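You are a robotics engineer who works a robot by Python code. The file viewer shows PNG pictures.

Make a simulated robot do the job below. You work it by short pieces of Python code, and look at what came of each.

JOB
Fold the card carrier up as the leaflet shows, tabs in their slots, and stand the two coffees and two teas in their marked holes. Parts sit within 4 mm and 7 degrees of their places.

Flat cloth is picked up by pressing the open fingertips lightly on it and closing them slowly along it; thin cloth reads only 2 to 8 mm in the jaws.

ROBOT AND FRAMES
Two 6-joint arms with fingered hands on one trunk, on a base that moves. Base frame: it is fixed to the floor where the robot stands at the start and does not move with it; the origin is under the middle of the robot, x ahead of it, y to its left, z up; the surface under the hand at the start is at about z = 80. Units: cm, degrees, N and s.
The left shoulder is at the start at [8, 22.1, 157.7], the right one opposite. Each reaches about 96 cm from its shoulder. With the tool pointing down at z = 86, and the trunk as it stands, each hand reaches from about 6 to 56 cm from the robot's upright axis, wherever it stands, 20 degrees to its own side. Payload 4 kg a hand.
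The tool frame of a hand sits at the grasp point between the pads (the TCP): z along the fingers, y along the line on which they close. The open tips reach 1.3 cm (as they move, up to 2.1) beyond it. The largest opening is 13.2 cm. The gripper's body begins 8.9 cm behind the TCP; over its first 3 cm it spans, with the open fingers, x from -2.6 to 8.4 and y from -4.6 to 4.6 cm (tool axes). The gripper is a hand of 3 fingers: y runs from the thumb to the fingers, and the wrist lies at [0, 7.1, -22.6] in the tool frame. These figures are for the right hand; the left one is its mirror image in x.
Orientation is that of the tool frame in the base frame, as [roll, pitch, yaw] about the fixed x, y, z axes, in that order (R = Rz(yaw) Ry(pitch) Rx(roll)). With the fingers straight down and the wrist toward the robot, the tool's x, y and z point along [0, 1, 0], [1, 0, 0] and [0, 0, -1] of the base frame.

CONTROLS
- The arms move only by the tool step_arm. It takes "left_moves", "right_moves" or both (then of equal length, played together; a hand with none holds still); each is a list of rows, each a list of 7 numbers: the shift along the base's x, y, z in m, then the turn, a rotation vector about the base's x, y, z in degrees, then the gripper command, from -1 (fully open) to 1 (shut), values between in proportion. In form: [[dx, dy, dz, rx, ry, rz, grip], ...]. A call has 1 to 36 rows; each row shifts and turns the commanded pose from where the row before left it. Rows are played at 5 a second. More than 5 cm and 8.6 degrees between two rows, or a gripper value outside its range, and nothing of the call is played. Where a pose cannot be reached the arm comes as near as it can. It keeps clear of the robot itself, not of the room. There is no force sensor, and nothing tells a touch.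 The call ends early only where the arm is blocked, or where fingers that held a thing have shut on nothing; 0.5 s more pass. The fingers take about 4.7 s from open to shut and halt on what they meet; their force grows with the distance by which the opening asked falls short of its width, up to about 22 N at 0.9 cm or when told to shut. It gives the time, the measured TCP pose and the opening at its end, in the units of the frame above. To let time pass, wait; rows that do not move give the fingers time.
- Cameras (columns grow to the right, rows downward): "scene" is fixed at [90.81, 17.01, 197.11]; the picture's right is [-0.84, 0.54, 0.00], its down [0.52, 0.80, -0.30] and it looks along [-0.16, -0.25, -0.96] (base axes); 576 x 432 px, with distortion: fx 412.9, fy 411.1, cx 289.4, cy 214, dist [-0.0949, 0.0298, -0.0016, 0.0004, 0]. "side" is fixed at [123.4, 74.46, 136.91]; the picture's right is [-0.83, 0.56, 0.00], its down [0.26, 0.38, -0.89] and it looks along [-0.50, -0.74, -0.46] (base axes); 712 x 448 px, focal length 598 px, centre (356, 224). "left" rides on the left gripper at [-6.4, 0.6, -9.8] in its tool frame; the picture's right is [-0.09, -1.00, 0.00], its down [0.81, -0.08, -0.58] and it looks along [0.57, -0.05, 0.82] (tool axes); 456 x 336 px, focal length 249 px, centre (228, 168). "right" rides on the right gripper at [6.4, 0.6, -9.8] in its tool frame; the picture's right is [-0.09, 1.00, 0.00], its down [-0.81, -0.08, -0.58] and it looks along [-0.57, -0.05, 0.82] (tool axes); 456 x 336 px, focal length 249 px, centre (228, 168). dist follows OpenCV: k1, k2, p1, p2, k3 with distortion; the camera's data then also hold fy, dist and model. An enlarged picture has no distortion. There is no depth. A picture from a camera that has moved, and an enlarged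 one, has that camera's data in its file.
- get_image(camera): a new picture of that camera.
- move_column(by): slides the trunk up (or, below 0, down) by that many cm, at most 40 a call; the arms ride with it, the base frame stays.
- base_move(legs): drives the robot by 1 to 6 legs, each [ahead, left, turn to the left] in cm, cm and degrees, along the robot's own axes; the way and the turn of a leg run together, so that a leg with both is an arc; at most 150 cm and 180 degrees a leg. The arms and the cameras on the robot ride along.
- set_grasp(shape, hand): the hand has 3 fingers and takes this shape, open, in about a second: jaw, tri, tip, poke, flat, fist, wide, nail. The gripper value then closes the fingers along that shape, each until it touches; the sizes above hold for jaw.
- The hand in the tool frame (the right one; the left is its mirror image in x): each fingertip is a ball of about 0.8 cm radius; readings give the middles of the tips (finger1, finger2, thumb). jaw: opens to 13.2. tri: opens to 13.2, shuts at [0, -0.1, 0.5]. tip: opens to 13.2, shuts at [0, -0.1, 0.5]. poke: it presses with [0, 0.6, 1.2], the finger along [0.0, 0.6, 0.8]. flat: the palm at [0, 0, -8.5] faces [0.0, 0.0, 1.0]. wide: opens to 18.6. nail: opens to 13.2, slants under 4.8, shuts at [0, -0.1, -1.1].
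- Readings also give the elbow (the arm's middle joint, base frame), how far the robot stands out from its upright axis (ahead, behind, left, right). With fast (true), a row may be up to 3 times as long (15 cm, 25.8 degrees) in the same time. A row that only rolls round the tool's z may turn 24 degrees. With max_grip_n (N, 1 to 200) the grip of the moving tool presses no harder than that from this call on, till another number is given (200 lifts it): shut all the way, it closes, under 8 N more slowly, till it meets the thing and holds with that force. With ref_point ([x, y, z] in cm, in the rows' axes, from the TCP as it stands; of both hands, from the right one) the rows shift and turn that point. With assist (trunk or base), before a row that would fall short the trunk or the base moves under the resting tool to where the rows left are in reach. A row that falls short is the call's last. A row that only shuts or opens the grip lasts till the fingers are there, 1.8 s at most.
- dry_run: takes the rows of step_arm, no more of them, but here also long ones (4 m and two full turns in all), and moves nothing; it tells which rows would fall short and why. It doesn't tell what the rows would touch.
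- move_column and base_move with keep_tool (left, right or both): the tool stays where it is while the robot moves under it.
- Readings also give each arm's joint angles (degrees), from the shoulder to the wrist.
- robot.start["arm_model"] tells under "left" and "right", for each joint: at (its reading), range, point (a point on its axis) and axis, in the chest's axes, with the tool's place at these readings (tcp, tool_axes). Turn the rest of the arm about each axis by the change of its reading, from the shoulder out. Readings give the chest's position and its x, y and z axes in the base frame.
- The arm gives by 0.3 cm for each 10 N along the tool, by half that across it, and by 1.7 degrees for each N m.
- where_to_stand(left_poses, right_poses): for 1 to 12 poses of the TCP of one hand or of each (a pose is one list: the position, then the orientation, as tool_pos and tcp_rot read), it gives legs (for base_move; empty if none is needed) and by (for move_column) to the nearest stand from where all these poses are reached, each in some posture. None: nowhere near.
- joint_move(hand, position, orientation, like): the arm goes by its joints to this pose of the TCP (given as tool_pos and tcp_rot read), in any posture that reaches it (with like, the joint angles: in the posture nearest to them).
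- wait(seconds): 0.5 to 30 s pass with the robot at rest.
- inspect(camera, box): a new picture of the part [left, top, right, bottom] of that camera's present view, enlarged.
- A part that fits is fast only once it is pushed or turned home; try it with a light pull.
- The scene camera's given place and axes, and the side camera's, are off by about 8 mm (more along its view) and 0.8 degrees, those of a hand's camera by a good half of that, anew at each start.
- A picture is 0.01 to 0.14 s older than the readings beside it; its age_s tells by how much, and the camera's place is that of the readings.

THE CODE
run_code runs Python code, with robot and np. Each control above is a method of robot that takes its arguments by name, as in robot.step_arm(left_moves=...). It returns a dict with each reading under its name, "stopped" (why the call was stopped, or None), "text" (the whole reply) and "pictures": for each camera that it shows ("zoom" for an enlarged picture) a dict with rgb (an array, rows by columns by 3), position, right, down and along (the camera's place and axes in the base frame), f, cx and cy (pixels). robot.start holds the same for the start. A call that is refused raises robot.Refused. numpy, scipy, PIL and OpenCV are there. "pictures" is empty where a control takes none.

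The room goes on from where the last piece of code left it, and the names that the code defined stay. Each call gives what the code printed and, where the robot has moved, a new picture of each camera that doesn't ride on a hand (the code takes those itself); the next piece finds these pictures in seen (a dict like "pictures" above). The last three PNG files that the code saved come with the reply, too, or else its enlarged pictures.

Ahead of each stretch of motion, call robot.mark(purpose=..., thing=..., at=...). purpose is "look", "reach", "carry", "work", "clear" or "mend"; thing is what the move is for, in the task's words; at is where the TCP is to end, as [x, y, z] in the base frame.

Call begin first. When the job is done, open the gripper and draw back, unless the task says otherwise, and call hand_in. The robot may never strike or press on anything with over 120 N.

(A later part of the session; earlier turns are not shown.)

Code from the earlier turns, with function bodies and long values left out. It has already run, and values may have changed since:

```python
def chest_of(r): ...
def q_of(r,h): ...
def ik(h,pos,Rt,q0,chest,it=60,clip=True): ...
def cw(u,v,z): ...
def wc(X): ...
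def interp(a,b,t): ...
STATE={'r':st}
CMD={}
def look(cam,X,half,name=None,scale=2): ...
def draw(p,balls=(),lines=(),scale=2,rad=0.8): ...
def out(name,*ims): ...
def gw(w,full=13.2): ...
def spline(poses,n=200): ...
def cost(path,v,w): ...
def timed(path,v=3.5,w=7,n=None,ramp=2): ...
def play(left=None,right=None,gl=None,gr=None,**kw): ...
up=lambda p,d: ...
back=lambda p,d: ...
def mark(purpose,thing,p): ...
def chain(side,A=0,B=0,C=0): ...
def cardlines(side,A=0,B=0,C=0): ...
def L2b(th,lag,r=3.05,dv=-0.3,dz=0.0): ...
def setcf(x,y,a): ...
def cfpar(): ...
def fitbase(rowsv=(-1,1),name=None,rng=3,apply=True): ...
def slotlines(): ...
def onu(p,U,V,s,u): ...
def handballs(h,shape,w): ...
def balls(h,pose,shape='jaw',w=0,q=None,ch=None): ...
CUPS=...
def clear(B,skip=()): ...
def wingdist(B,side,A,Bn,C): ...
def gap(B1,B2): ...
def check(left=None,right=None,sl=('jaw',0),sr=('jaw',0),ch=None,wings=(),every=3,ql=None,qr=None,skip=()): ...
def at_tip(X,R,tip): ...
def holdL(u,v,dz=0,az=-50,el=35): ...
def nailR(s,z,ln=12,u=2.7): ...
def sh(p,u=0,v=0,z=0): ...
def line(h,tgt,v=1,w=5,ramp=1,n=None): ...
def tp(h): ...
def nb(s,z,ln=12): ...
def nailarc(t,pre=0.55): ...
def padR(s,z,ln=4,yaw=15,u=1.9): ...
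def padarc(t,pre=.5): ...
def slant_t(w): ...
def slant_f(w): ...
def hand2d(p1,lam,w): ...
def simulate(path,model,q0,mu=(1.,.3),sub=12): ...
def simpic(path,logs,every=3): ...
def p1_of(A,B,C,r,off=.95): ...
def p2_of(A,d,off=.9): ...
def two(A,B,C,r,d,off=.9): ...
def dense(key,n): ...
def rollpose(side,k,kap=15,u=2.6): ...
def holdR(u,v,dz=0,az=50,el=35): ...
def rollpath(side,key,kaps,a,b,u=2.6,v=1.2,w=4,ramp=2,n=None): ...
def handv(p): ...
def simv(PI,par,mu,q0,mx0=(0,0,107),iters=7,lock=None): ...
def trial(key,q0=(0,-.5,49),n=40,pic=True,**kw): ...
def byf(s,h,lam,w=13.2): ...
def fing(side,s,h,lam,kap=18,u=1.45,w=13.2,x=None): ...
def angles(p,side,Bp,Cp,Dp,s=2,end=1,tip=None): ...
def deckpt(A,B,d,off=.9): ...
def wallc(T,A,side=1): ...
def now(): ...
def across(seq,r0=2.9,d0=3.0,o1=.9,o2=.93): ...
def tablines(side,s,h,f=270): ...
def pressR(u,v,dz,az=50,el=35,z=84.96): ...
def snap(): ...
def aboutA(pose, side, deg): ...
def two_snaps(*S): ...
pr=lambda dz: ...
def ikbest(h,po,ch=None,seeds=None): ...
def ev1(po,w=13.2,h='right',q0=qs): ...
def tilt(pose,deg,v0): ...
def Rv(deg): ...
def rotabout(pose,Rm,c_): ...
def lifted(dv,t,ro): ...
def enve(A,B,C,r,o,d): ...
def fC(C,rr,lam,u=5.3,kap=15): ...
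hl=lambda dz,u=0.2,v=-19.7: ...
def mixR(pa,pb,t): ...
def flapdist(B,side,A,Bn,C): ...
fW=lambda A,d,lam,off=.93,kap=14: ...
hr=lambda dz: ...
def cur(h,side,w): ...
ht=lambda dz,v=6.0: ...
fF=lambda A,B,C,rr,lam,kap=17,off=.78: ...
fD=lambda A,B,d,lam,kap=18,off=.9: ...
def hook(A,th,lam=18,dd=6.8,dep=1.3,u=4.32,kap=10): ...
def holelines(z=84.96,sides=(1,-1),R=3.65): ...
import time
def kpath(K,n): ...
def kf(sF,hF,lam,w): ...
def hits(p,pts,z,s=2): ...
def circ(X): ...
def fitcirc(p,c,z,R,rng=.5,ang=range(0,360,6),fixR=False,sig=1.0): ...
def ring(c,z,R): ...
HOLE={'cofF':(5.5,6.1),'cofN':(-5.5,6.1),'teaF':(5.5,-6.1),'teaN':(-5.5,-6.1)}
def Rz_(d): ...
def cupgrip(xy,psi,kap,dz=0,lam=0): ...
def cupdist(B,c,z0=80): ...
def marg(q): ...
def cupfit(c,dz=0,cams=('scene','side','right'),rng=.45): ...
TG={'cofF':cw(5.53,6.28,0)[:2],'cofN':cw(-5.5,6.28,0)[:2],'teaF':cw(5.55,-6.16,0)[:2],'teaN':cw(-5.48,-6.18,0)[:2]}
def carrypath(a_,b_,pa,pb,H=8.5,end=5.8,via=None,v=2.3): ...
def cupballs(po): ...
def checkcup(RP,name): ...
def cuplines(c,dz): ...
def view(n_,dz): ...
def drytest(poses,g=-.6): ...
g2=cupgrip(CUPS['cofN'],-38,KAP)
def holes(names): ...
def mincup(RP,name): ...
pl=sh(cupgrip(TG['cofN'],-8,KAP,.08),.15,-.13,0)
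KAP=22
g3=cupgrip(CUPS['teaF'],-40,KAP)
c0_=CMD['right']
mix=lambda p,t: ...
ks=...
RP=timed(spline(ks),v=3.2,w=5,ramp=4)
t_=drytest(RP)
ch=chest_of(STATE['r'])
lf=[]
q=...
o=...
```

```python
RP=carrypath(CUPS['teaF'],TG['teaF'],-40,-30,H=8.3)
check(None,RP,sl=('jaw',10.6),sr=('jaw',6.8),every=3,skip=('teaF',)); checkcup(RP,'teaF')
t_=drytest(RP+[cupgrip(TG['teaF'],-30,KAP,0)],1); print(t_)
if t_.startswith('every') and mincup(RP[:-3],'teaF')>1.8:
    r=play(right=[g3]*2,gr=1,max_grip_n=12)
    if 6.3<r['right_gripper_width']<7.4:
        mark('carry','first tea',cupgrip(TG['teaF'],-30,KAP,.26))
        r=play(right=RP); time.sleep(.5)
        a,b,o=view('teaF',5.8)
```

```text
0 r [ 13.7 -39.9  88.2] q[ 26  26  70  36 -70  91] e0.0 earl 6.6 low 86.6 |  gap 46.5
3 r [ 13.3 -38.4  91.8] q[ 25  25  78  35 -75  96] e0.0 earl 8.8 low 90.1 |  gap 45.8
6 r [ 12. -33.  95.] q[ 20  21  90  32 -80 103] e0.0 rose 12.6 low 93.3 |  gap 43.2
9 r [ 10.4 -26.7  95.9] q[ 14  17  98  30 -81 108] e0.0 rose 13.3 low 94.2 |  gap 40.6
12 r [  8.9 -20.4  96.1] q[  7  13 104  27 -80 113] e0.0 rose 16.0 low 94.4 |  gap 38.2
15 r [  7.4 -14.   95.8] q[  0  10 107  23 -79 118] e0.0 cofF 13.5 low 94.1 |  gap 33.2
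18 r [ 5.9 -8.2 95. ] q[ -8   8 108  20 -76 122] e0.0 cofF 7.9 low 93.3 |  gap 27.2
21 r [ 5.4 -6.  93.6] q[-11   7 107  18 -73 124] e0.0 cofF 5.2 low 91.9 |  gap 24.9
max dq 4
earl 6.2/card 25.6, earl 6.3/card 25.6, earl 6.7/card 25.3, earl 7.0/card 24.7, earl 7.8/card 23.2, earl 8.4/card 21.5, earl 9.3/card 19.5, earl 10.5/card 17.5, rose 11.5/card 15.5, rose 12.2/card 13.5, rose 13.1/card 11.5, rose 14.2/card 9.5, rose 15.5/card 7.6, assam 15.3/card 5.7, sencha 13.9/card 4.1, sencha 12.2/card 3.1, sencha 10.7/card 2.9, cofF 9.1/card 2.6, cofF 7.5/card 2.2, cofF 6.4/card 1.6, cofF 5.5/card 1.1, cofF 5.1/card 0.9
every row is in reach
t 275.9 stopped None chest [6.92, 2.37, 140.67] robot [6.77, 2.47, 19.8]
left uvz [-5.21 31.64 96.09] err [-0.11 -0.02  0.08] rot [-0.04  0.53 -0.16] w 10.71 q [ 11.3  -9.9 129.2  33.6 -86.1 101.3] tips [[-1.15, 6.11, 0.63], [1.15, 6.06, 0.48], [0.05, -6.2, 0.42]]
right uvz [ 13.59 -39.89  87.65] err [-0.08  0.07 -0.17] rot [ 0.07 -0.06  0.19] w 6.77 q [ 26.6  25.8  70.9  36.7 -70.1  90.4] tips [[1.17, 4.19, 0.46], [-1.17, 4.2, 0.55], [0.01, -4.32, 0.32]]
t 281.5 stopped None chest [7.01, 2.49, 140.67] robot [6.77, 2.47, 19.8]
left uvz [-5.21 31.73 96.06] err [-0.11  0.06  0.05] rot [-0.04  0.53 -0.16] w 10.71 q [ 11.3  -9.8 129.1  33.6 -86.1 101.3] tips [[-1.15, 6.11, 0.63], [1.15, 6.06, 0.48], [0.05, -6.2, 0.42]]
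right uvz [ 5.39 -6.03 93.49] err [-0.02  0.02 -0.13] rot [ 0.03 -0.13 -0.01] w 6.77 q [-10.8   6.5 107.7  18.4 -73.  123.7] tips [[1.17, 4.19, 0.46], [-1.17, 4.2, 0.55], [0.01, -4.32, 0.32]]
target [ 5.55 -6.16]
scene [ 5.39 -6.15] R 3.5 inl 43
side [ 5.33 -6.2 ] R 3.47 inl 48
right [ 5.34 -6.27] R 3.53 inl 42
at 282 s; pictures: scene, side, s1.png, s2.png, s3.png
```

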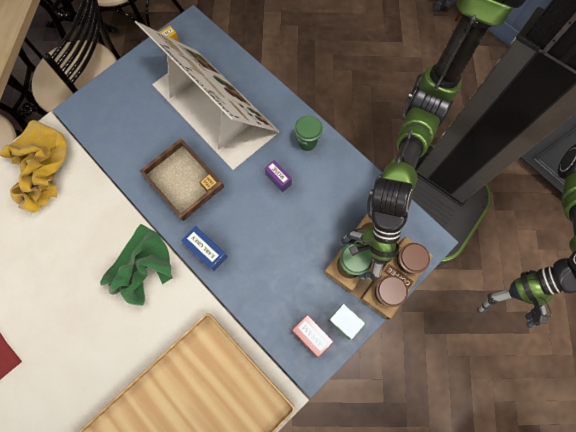

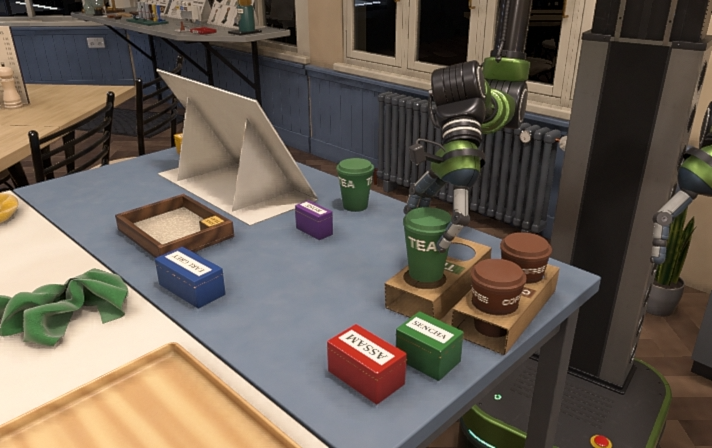

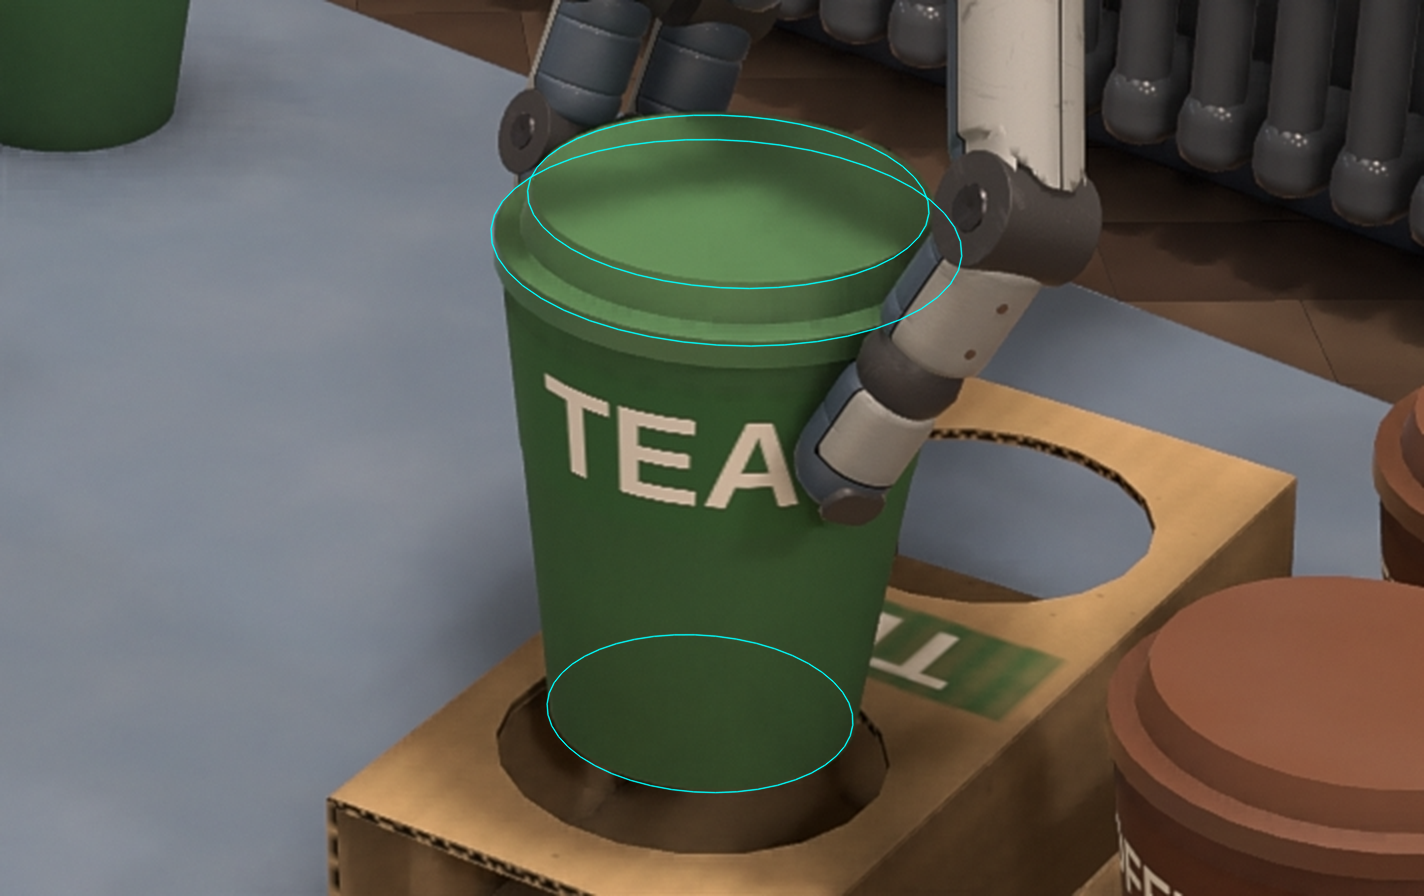

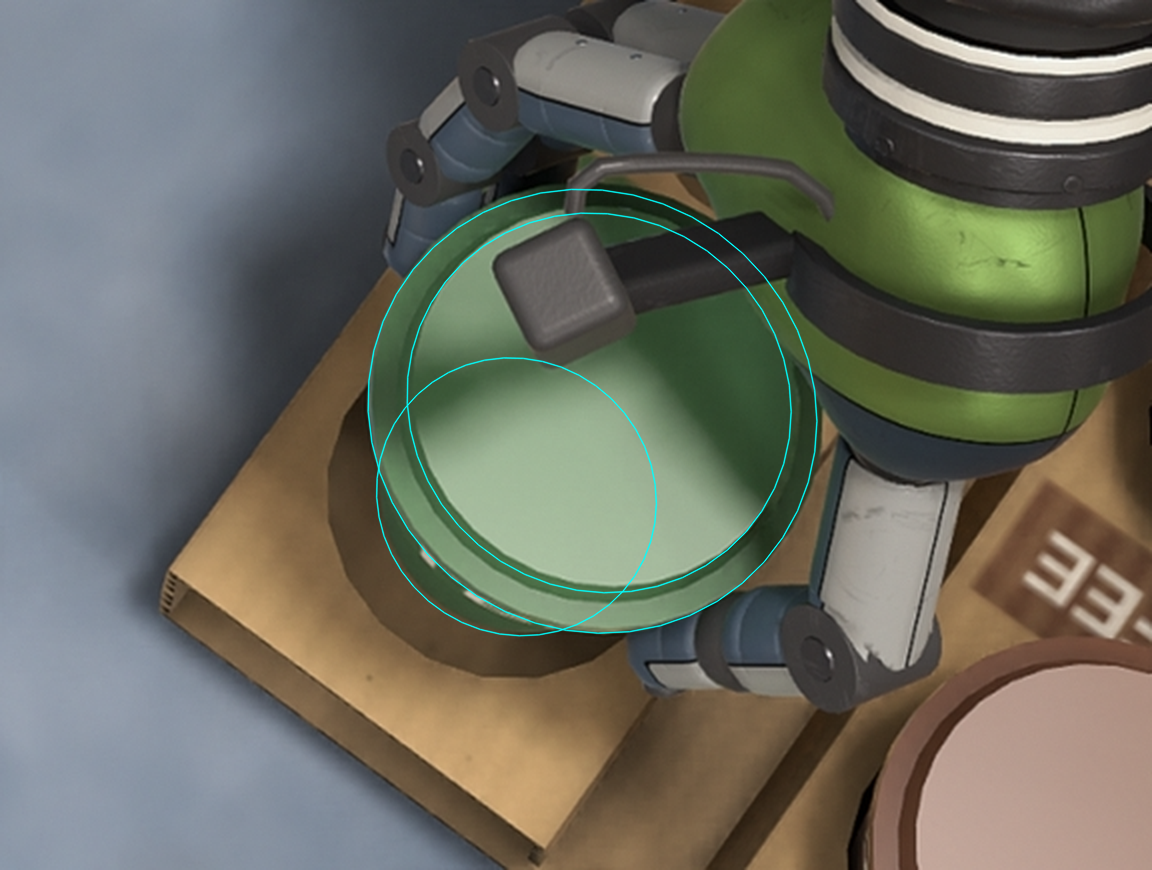

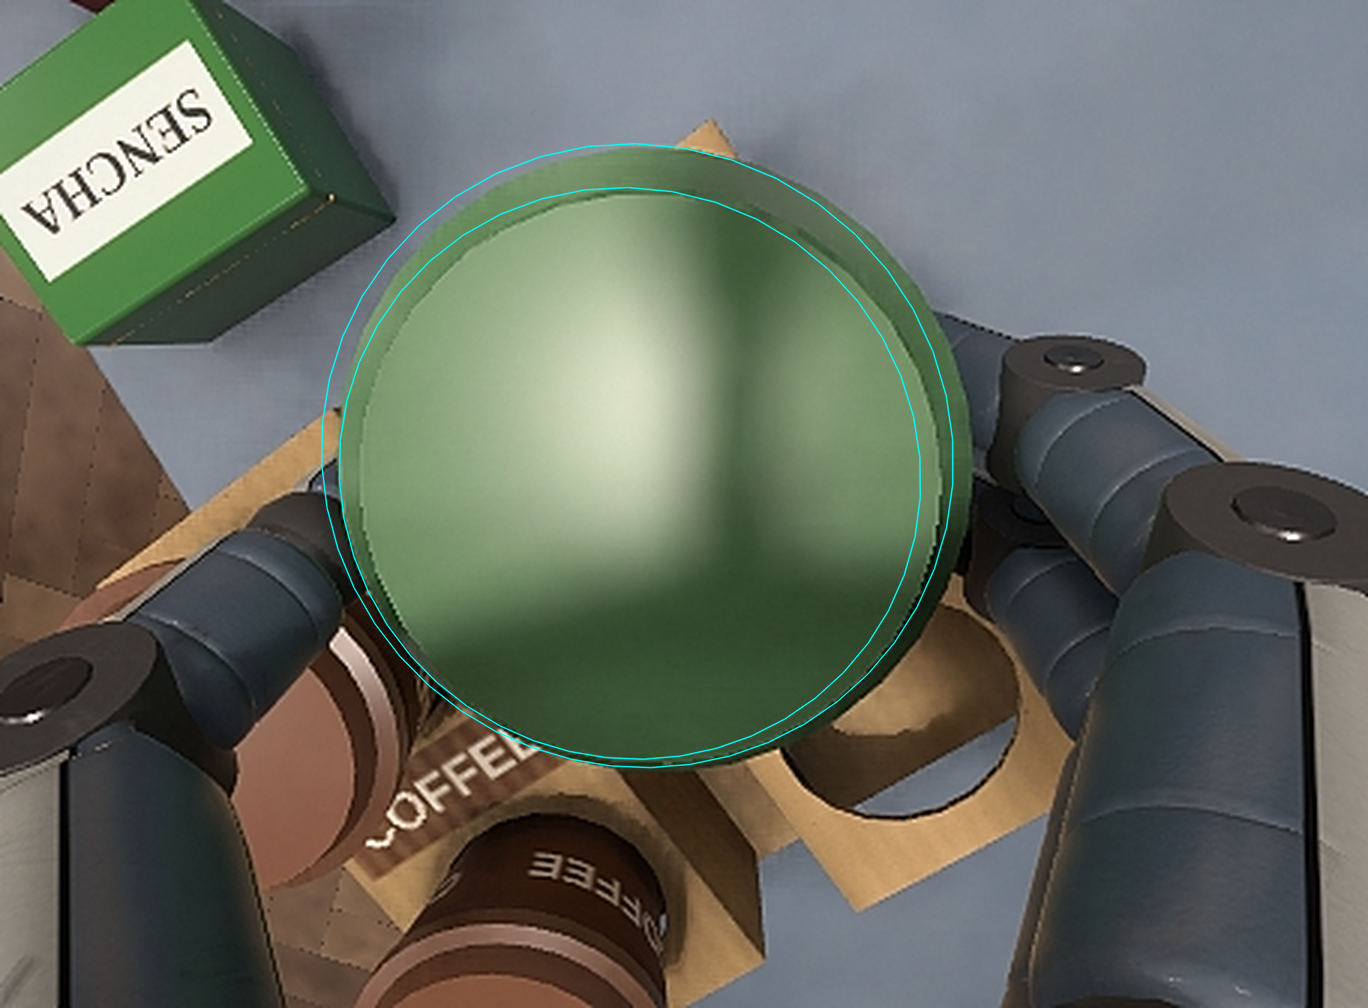

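```python
pl=sh(cupgrip(TG['teaF'],-30,KAP,.14),.09,-.03,0)
RP=timed(spline([CMD['right'],sh(pl,0,0,3),pl]),v=1.1,ramp=3); print(len(RP))
r=play(right=RP)
time.sleep(.4)
a,b,o=view('teaF',.26)
CUPS['teaF']=o['scene'][0][:2]
g4=cupgrip(CUPS['teaN'],-50,KAP); c0_=CMD['right']
mix=lambda p,t:(p[0],interp(c0_,g4,t)[1])
ks=[c0_,sh(c0_,-.4,0,3.6),mix(sh(c0_,-3,-3,6.8),.08),mix((cw(-7,-22,95.4),),.55),mix(sh(g4,1.0,3.2,6.4),.97),sh(g4,-.2,.6,3.6),g4]
RP=timed(spline(ks),v=3.2,w=5,ramp=4); print(len(RP))
check(None,RP,sl=('jaw',10.6),sr=('jaw',11),wings=[(1,90,90,90),(-1,87.3,93,87)],every=2)
t_=drytest(RP); print(t_)
print([float(round(min(clear(balls('right',p,'jaw',11)).values()),1)) for p in RP])
ch=chest_of(STATE['r']); q=q_of(STATE['r'],'right'); lf=[]
for p in RP:
    q,e=ik('right',*p,q,ch); lf.append(clear(balls('right',p,'jaw',11,q,ch))['leaflet'])
print('leaflet',np.round(lf,1))
```

```text
9
t 283.8 stopped None chest [6.99, 2.49, 140.67] robot [6.77, 2.47, 19.8]
left uvz [-5.23 31.72 96.07] err [-0.13  0.05  0.06] rot [-0.04  0.53 -0.16] w 10.71 q [ 11.3  -9.8 129.1  33.6 -86.1 101.3] tips [[-1.15, 6.11, 0.63], [1.15, 6.06, 0.48], [0.05, -6.2, 0.42]]
right uvz [ 5.48 -6.05 88.08] err [-0.03  0.03  0.12] rot [ 0.03 -0.13 -0.01] w 6.77 q [-10.9   4.8 100.5  19.4 -64.5 120.6] tips [[1.17, 4.19, 0.46], [-1.17, 4.2, 0.55], [0.01, -4.32, 0.32]]
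target [ 5.55 -6.16]
scene [ 5.47 -6.12] R 3.5 inl 45
side [ 5.35 -6.2 ] R 3.5 inl 49
right [ 5.44 -6.05] R 3.58 inl 37
20
0 r [ 5.5 -6.1 88.6] q[-11   5 100  19 -65 121] e0.0 teaF 1.4 low 86.9 w1 3.1 w-1 2.0 |  gap 24.6
2 r [ 5.1 -6.1 91.7] q[-11   6 105  19 -70 123] e0.0 teaF 1.9 low 90.0 w1 5.9 w-1 5.1 |  gap 24.6
4 r [ 2.2 -9.5 94.8] q[ -7   2 115  19 -77 123] e0.0 teaF 3.3 low 93.1 w1 10.2 w-1 8.7 |  gap 27.7
6 r [ -1.6 -14.6  95.2] q[  0  -3 122  21 -79 121] e0.0 teaF 3.8 low 93.5 w1 14.0 w-1 9.1 |  gap 32.1
8 r [ -5.3 -19.7  95.4] q[  8  -9 127  24 -81 117] e0.0 teaF 7.9 low 93.7 w1 18.4 w-1 10.0 |  gap 34.4
10 r [ -9.3 -24.7  95.4] q[ 18 -13 131  28 -83 112] e0.0 teaN 8.0 low 93.7 w1 23.0 w-1 12.8 |  gap 33.2
12 r [-13.6 -29.3  95.1] q[ 30 -17 134  33 -86 105] e0.0 teaN 3.7 low 93.4 w1 27.4 w-1 16.3 |  gap 31.2
14 r [-17.6 -34.2  94.5] q[ 44 -18 134  38 -90  96] e0.0 teaN 2.5 low 92.8 w1 32.1 w-1 20.5 |  gap 29.2
16 r [-19.7 -38.2  91.5] q[ 53 -17 128  41 -91  87] e0.0 teaN 1.5 low 89.8 w1 35.4 w-1 23.5 |  gap 28.8
18 r [-19.6 -38.8  88.4] q[ 54 -17 123  41 -88  83] e0.0 teaN 1.3 low 86.8 w1 35.2 w-1 23.3 |  gap 28.6
19 r [-19.5 -38.8  87.8] q[ 54 -17 122  41 -87  82] e0.0 teaN 1.2 low 86.1 w1 35.1 w-1 23.2 |  gap 28.6
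max dq 7
every row is in reach
[1.4, 1.4, 1.9, 2.3, 3.3, 3.5, 3.8, 5.4, 7.9, 10.5, 8.0, 5.6, 3.7, 2.8, 2.5, 2.0, 1.5, 1.4, 1.3, 1.2]
leaflet [37.6 37.8 38.  36.6 34.  31.2 28.5 25.9 23.3 20.8 18.7 16.9 15.6 14.5 13.8 13.  11.9 10.8 10.1  9.7]
at 284 s; pictures: scene, side, s1.png, s2.png, s3.png
```

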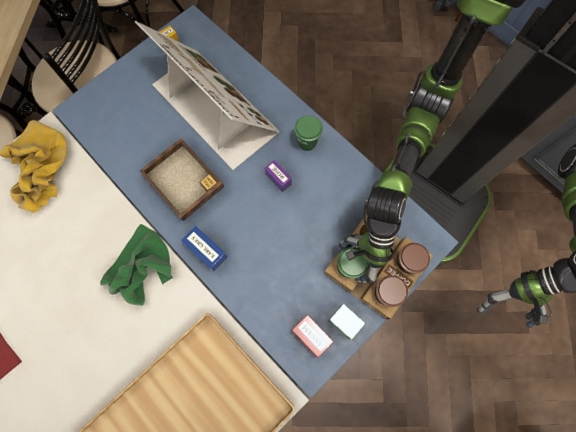

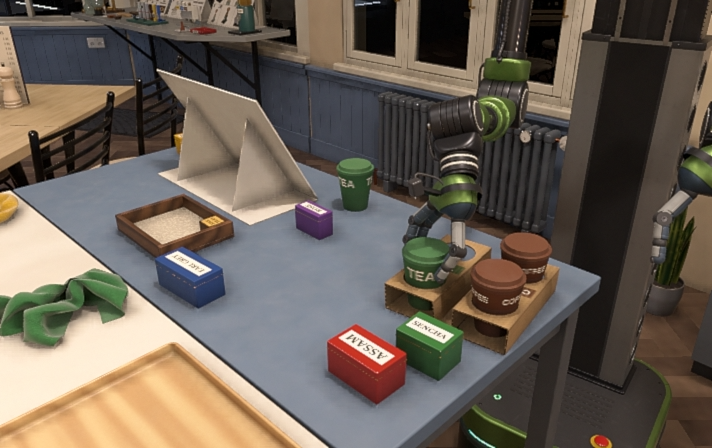

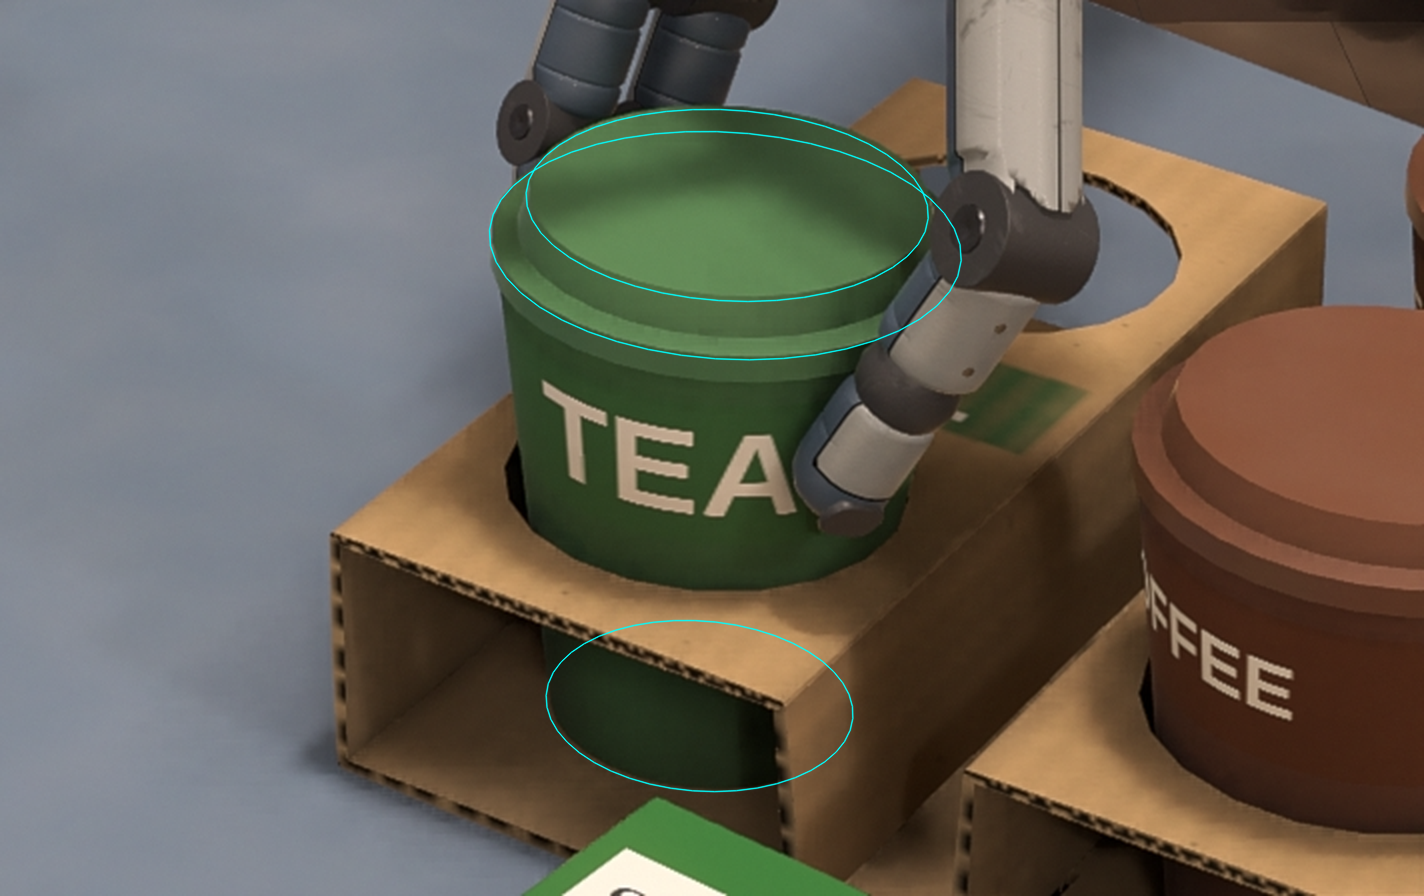

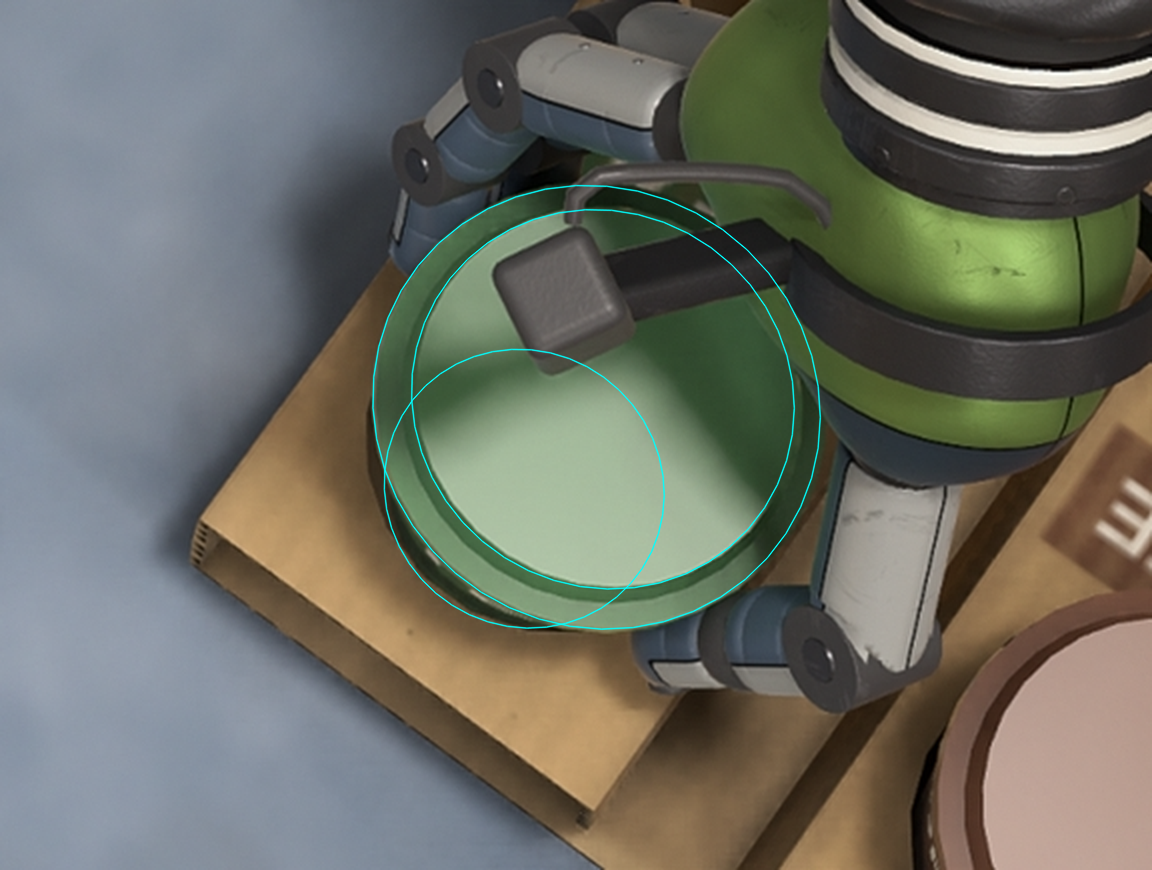

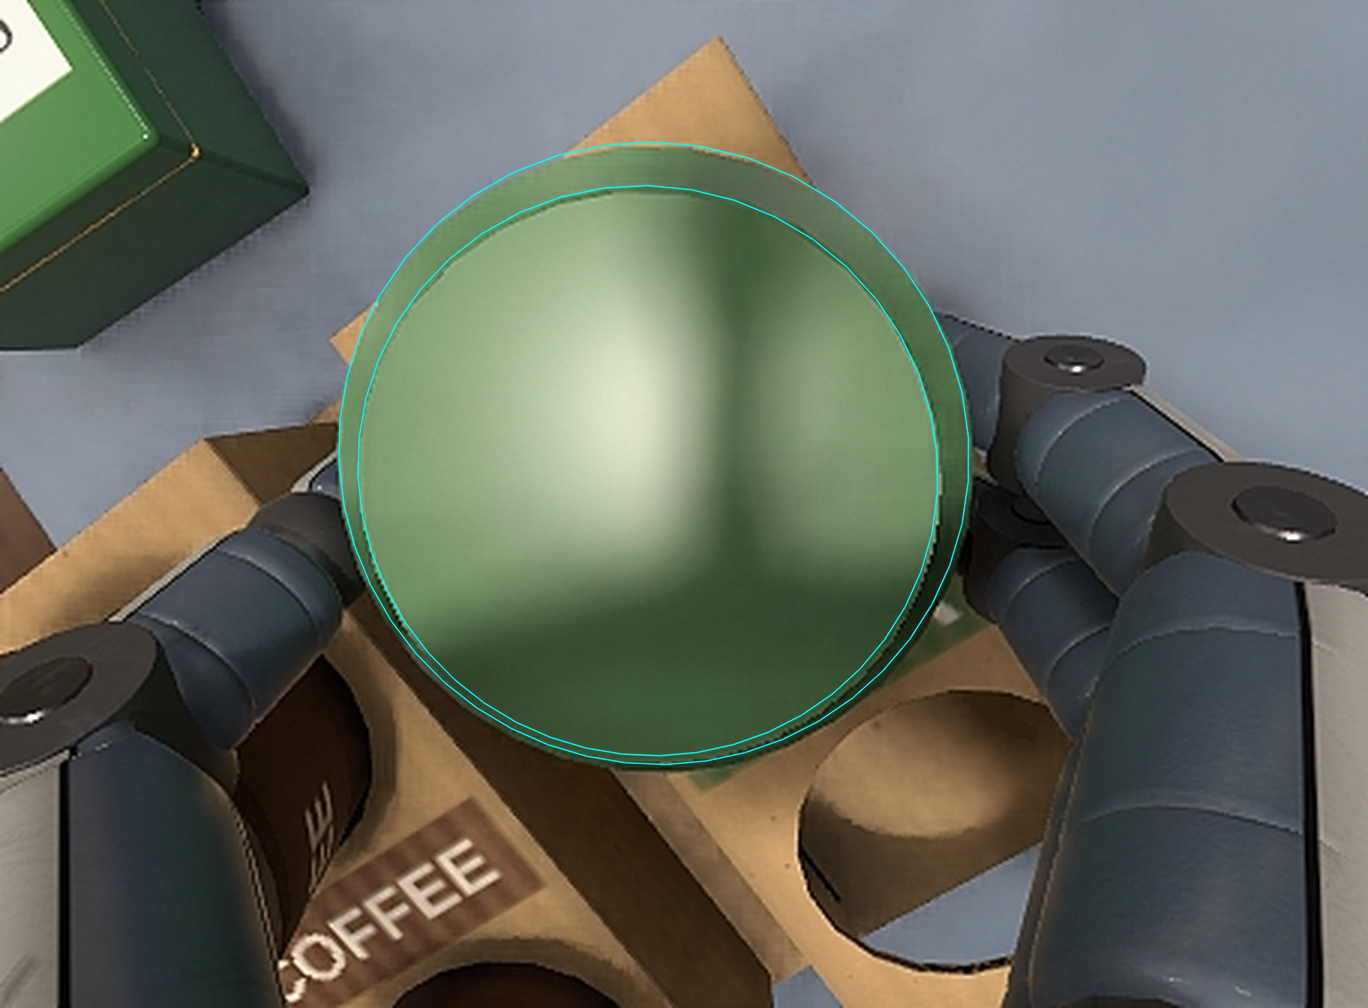

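```python
mark('clear','first tea',RP[3])
r=play(right=[c0_],gr=gw(11))
if r['right_gripper_width']>10:
    mark('reach','second tea',g4)
    r=play(right=RP)
    time.sleep(.4)
    print('plan',wc(np.r_[CUPS['teaN'],0])[:2]); o=cupfit(CUPS['teaN'],rng=.35)
    out('s2.png',draw(o['right'][2],[],cuplines(CUPS['teaN'],0)[1:],3))
    o=cupfit(CUPS['teaF'],.26,('scene','side'),.35); holes(['teaN'])
    RP=carrypath(CUPS['teaN'],TG['teaN'],-50,-28,H=8.3)
    check(None,RP,sl=('jaw',10.6),sr=('jaw',6.8),every=3,skip=('teaN',)); checkcup(RP,'teaN')
    t_=drytest(RP+[cupgrip(TG['teaN'],-28,KAP,0)],1); print(t_)
```

```text
t 285.2 stopped None chest [6.97, 2.49, 140.67] robot [6.77, 2.47, 19.8]
left uvz [-5.22 31.73 96.07] err [-0.12  0.06  0.06] rot [-0.04  0.53 -0.16] w 10.71 q [ 11.3  -9.8 129.1  33.6 -86.1 101.3] tips [[-1.15, 6.11, 0.63], [1.15, 6.06, 0.48], [0.05, -6.2, 0.42]]
right uvz [ 5.33 -6.13 88.09] err [-0.17 -0.05  0.13] rot [ 0.03 -0.13 -0.01] w 10.9 q [-10.8   4.8 100.3  19.5 -64.4 120.5] tips [[1.13, 6.23, 0.54], [-1.24, 6.1, 0.52], [-0.05, -6.42, 0.36]]
t 289.8 stopped None chest [6.69, 2.37, 140.79] robot [6.77, 2.47, 19.8]
left uvz [-5.23 31.69 96.08] err [-0.13  0.02  0.07] rot [-0.04  0.53 -0.16] w 10.71 q [ 11.2  -9.7 128.9  33.6 -86.  101.4] tips [[-1.15, 6.11, 0.63], [1.15, 6.06, 0.48], [0.05, -6.2, 0.42]]
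right uvz [-19.54 -38.78  87.79] err [-0.04  0.01 -0.03] rot [ 0.14 -0.01  0.09] w 10.93 q [ 54.2 -17.7 122.2  41.7 -87.2  81.9] tips [[1.13, 6.23, 0.54], [-1.23, 6.28, 0.54], [-0.05, -6.42, 0.36]]
plan [-19.42 -38.95]
scene [-19.43 -38.98] R 3.5 inl 28
side [-19.37 -38.92] R 3.48 inl 36
right [-19.45 -38.97] R 3.52 inl 39
scene [ 5.5 -6.1] R 3.5 inl 60
side [ 5.39 -6.18] R 3.5 inl 55
teaN hole [-5.48 -6.3 ] 3.59 57
0 r [-19.5 -38.7  88.3] q[ 53 -17 122  41 -87  83] e0.0 leaflet 9.4 low 86.6 |  gap 28.9
3 r [-18.8 -37.3  91.8] q[ 50 -17 128  40 -90  89] e0.0 rose 10.8 low 90.2 |  gap 29.1
6 r [-16.6 -32.   95. ] q[ 39 -18 135  37 -90  97] e0.0 rose 12.5 low 93.3 |  gap 29.8
9 r [-14.1 -26.   95.9] q[ 25 -19 137  33 -86 105] e0.0 rose 14.7 low 94.2 |  gap 31.5
12 r [-11.5 -19.9  96.1] q[ 11 -17 136  27 -83 113] e0.0 teaF 14.0 low 94.4 |  gap 33.6
15 r [ -8.9 -13.8  95.8] q[ -1 -14 133  23 -80 119] e0.0 teaF 9.4 low 94.1 |  gap 31.1
18 r [-6.5 -8.2 95. ] q[-11 -10 128  19 -77 124] e0.0 teaF 6.8 low 93.3 |  gap 25.3
21 r [-5.6 -6.1 93.6] q[-14  -9 124  18 -74 125] e0.0 cofN 5.2 low 91.9 |  gap 23.3
max dq 5
leaflet 6.7/card 25.6, leaflet 7.0/card 25.5, leaflet 7.6/card 25.3, leaflet 8.7/card 24.6, rose 9.5/card 23.1, rose 9.2/card 21.3, rose 8.8/card 19.3, rose 8.7/card 17.2, rose 8.9/card 15.2, rose 9.6/card 13.1, rose 10.5/card 11.1, rose 11.7/card 9.0, rose 13.1/card 7.1, teaF 12.7/card 5.4, teaF 10.8/card 3.9, teaF 9.0/card 3.0, teaF 7.3/card 2.9, teaF 5.8/card 2.6, teaF 4.8/card 2.2, teaF 4.2/card 1.6, teaF 3.9/card 1.1, teaF 3.6/card 0.9
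every row is in reach
at 290 s; pictures: scene, side, s2.png
```

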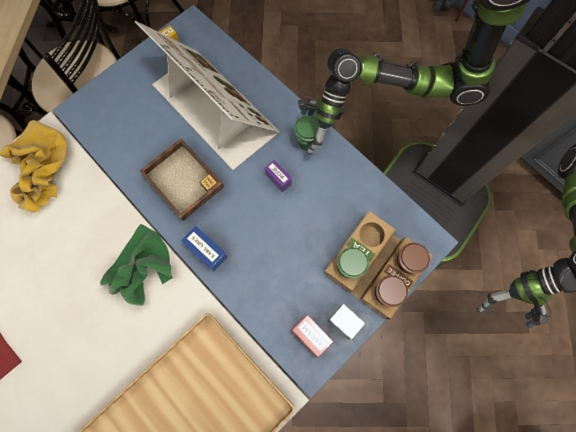

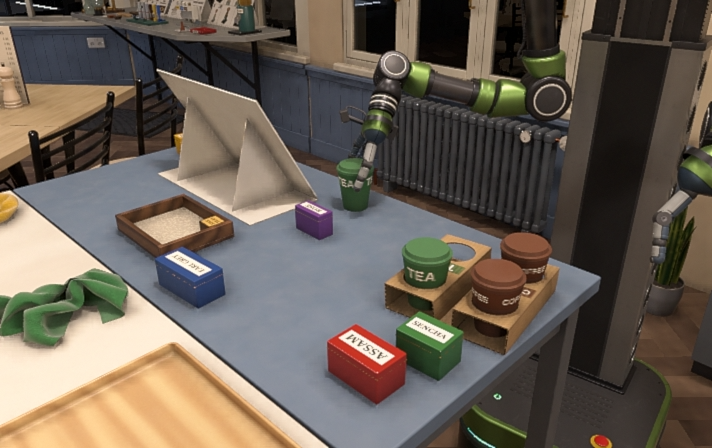

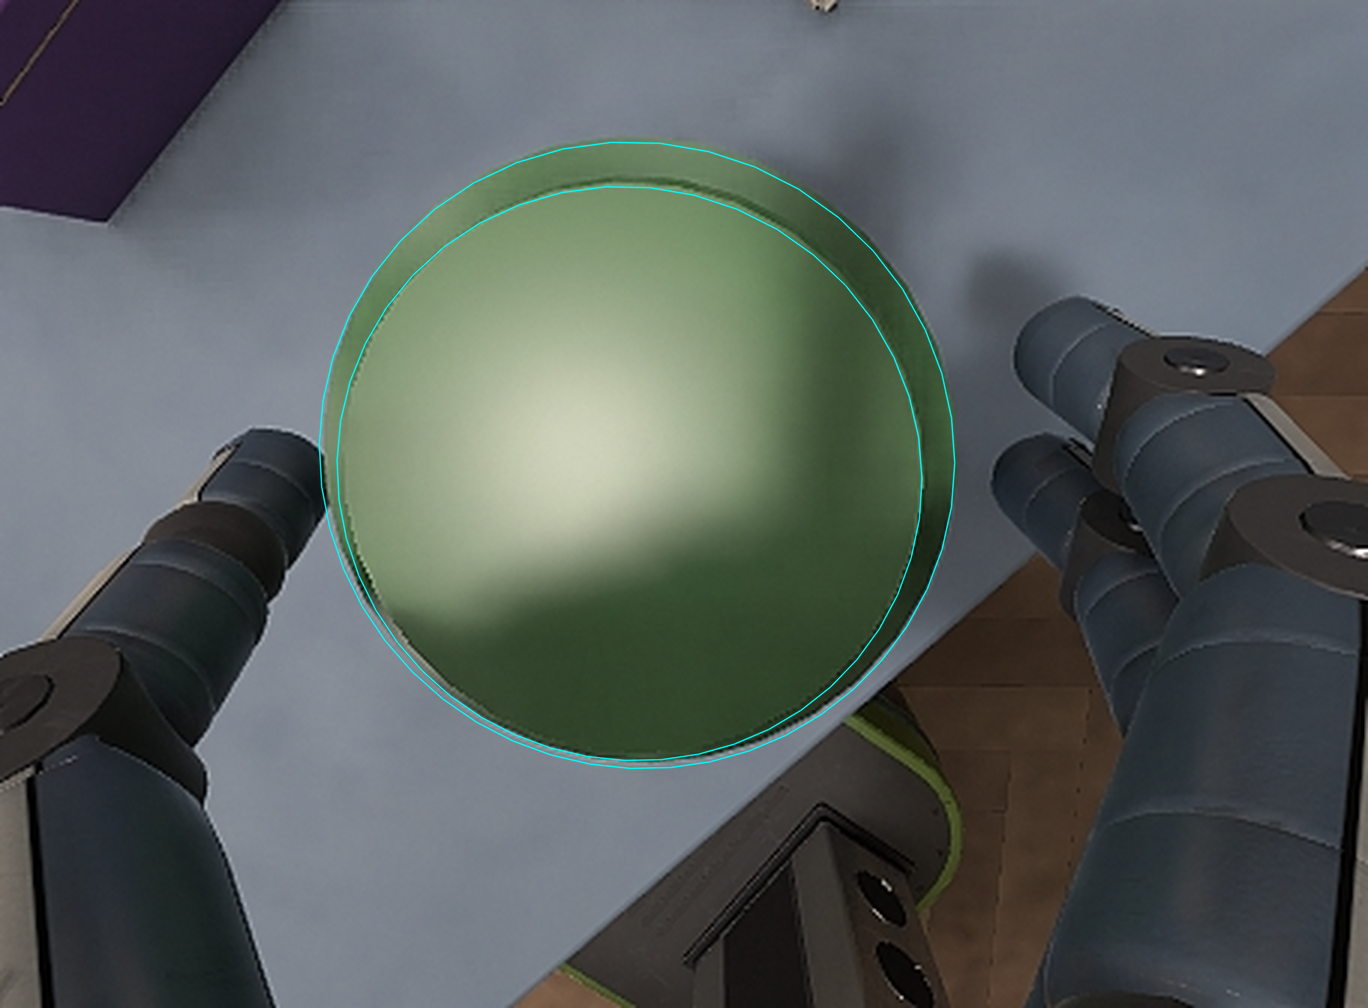

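```python
r=play(right=[g4]*2,gr=1,max_grip_n=12)
if 6.3<r['right_gripper_width']<7.4:
    mark('carry','second tea',cupgrip(TG['teaN'],-28,KAP,.26))
    r=play(right=RP); time.sleep(.5)
    a,b,o=view('teaN',5.8)
```

```text
t 292.2 stopped None chest [6.69, 2.36, 140.79] robot [6.77, 2.47, 19.8]
left uvz [-5.23 31.69 96.08] err [-0.13  0.02  0.07] rot [-0.04  0.53 -0.16] w 10.71 q [ 11.2  -9.7 128.9  33.6 -86.  101.4] tips [[-1.15, 6.11, 0.63], [1.15, 6.06, 0.48], [0.05, -6.2, 0.42]]
right uvz [-19.53 -38.76  87.75] err [-0.03  0.04 -0.07] rot [0.08 0.06 0.05] w 6.73 q [ 54.1 -17.7 122.2  41.7 -87.1  82. ] tips [[1.13, 4.08, 0.49], [-1.19, 4.0, 0.48], [-0.03, -4.45, 0.44]]
t 297.1 stopped None chest [6.79, 2.36, 140.7] robot [6.77, 2.47, 19.8]
left uvz [-5.23 31.72 96.06] err [-0.13  0.05  0.05] rot [-0.04  0.53 -0.16] w 10.71 q [ 11.2  -9.8 129.   33.6 -86.1 101.4] tips [[-1.15, 6.11, 0.63], [1.15, 6.06, 0.48], [0.05, -6.2, 0.42]]
right uvz [-5.52 -6.19 93.6 ] err [ 0.09 -0.12 -0.02] rot [-0.25  0.13  0.04] w 6.73 q [-14.   -9.2 125.1  17.3 -74.6 125.2] tips [[1.13, 4.08, 0.49], [-1.19, 4.0, 0.48], [-0.03, -4.45, 0.44]]
target [-5.48 -6.18]
scene [-5.54 -6.21] R 3.5 inl 35
side [-5.71 -6.32] R 3.47 inl 50
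right [-5.62 -6.23] R 3.62 inl 40
at 297 s; pictures: scene, side, s1.png, s2.png, s3.png
```

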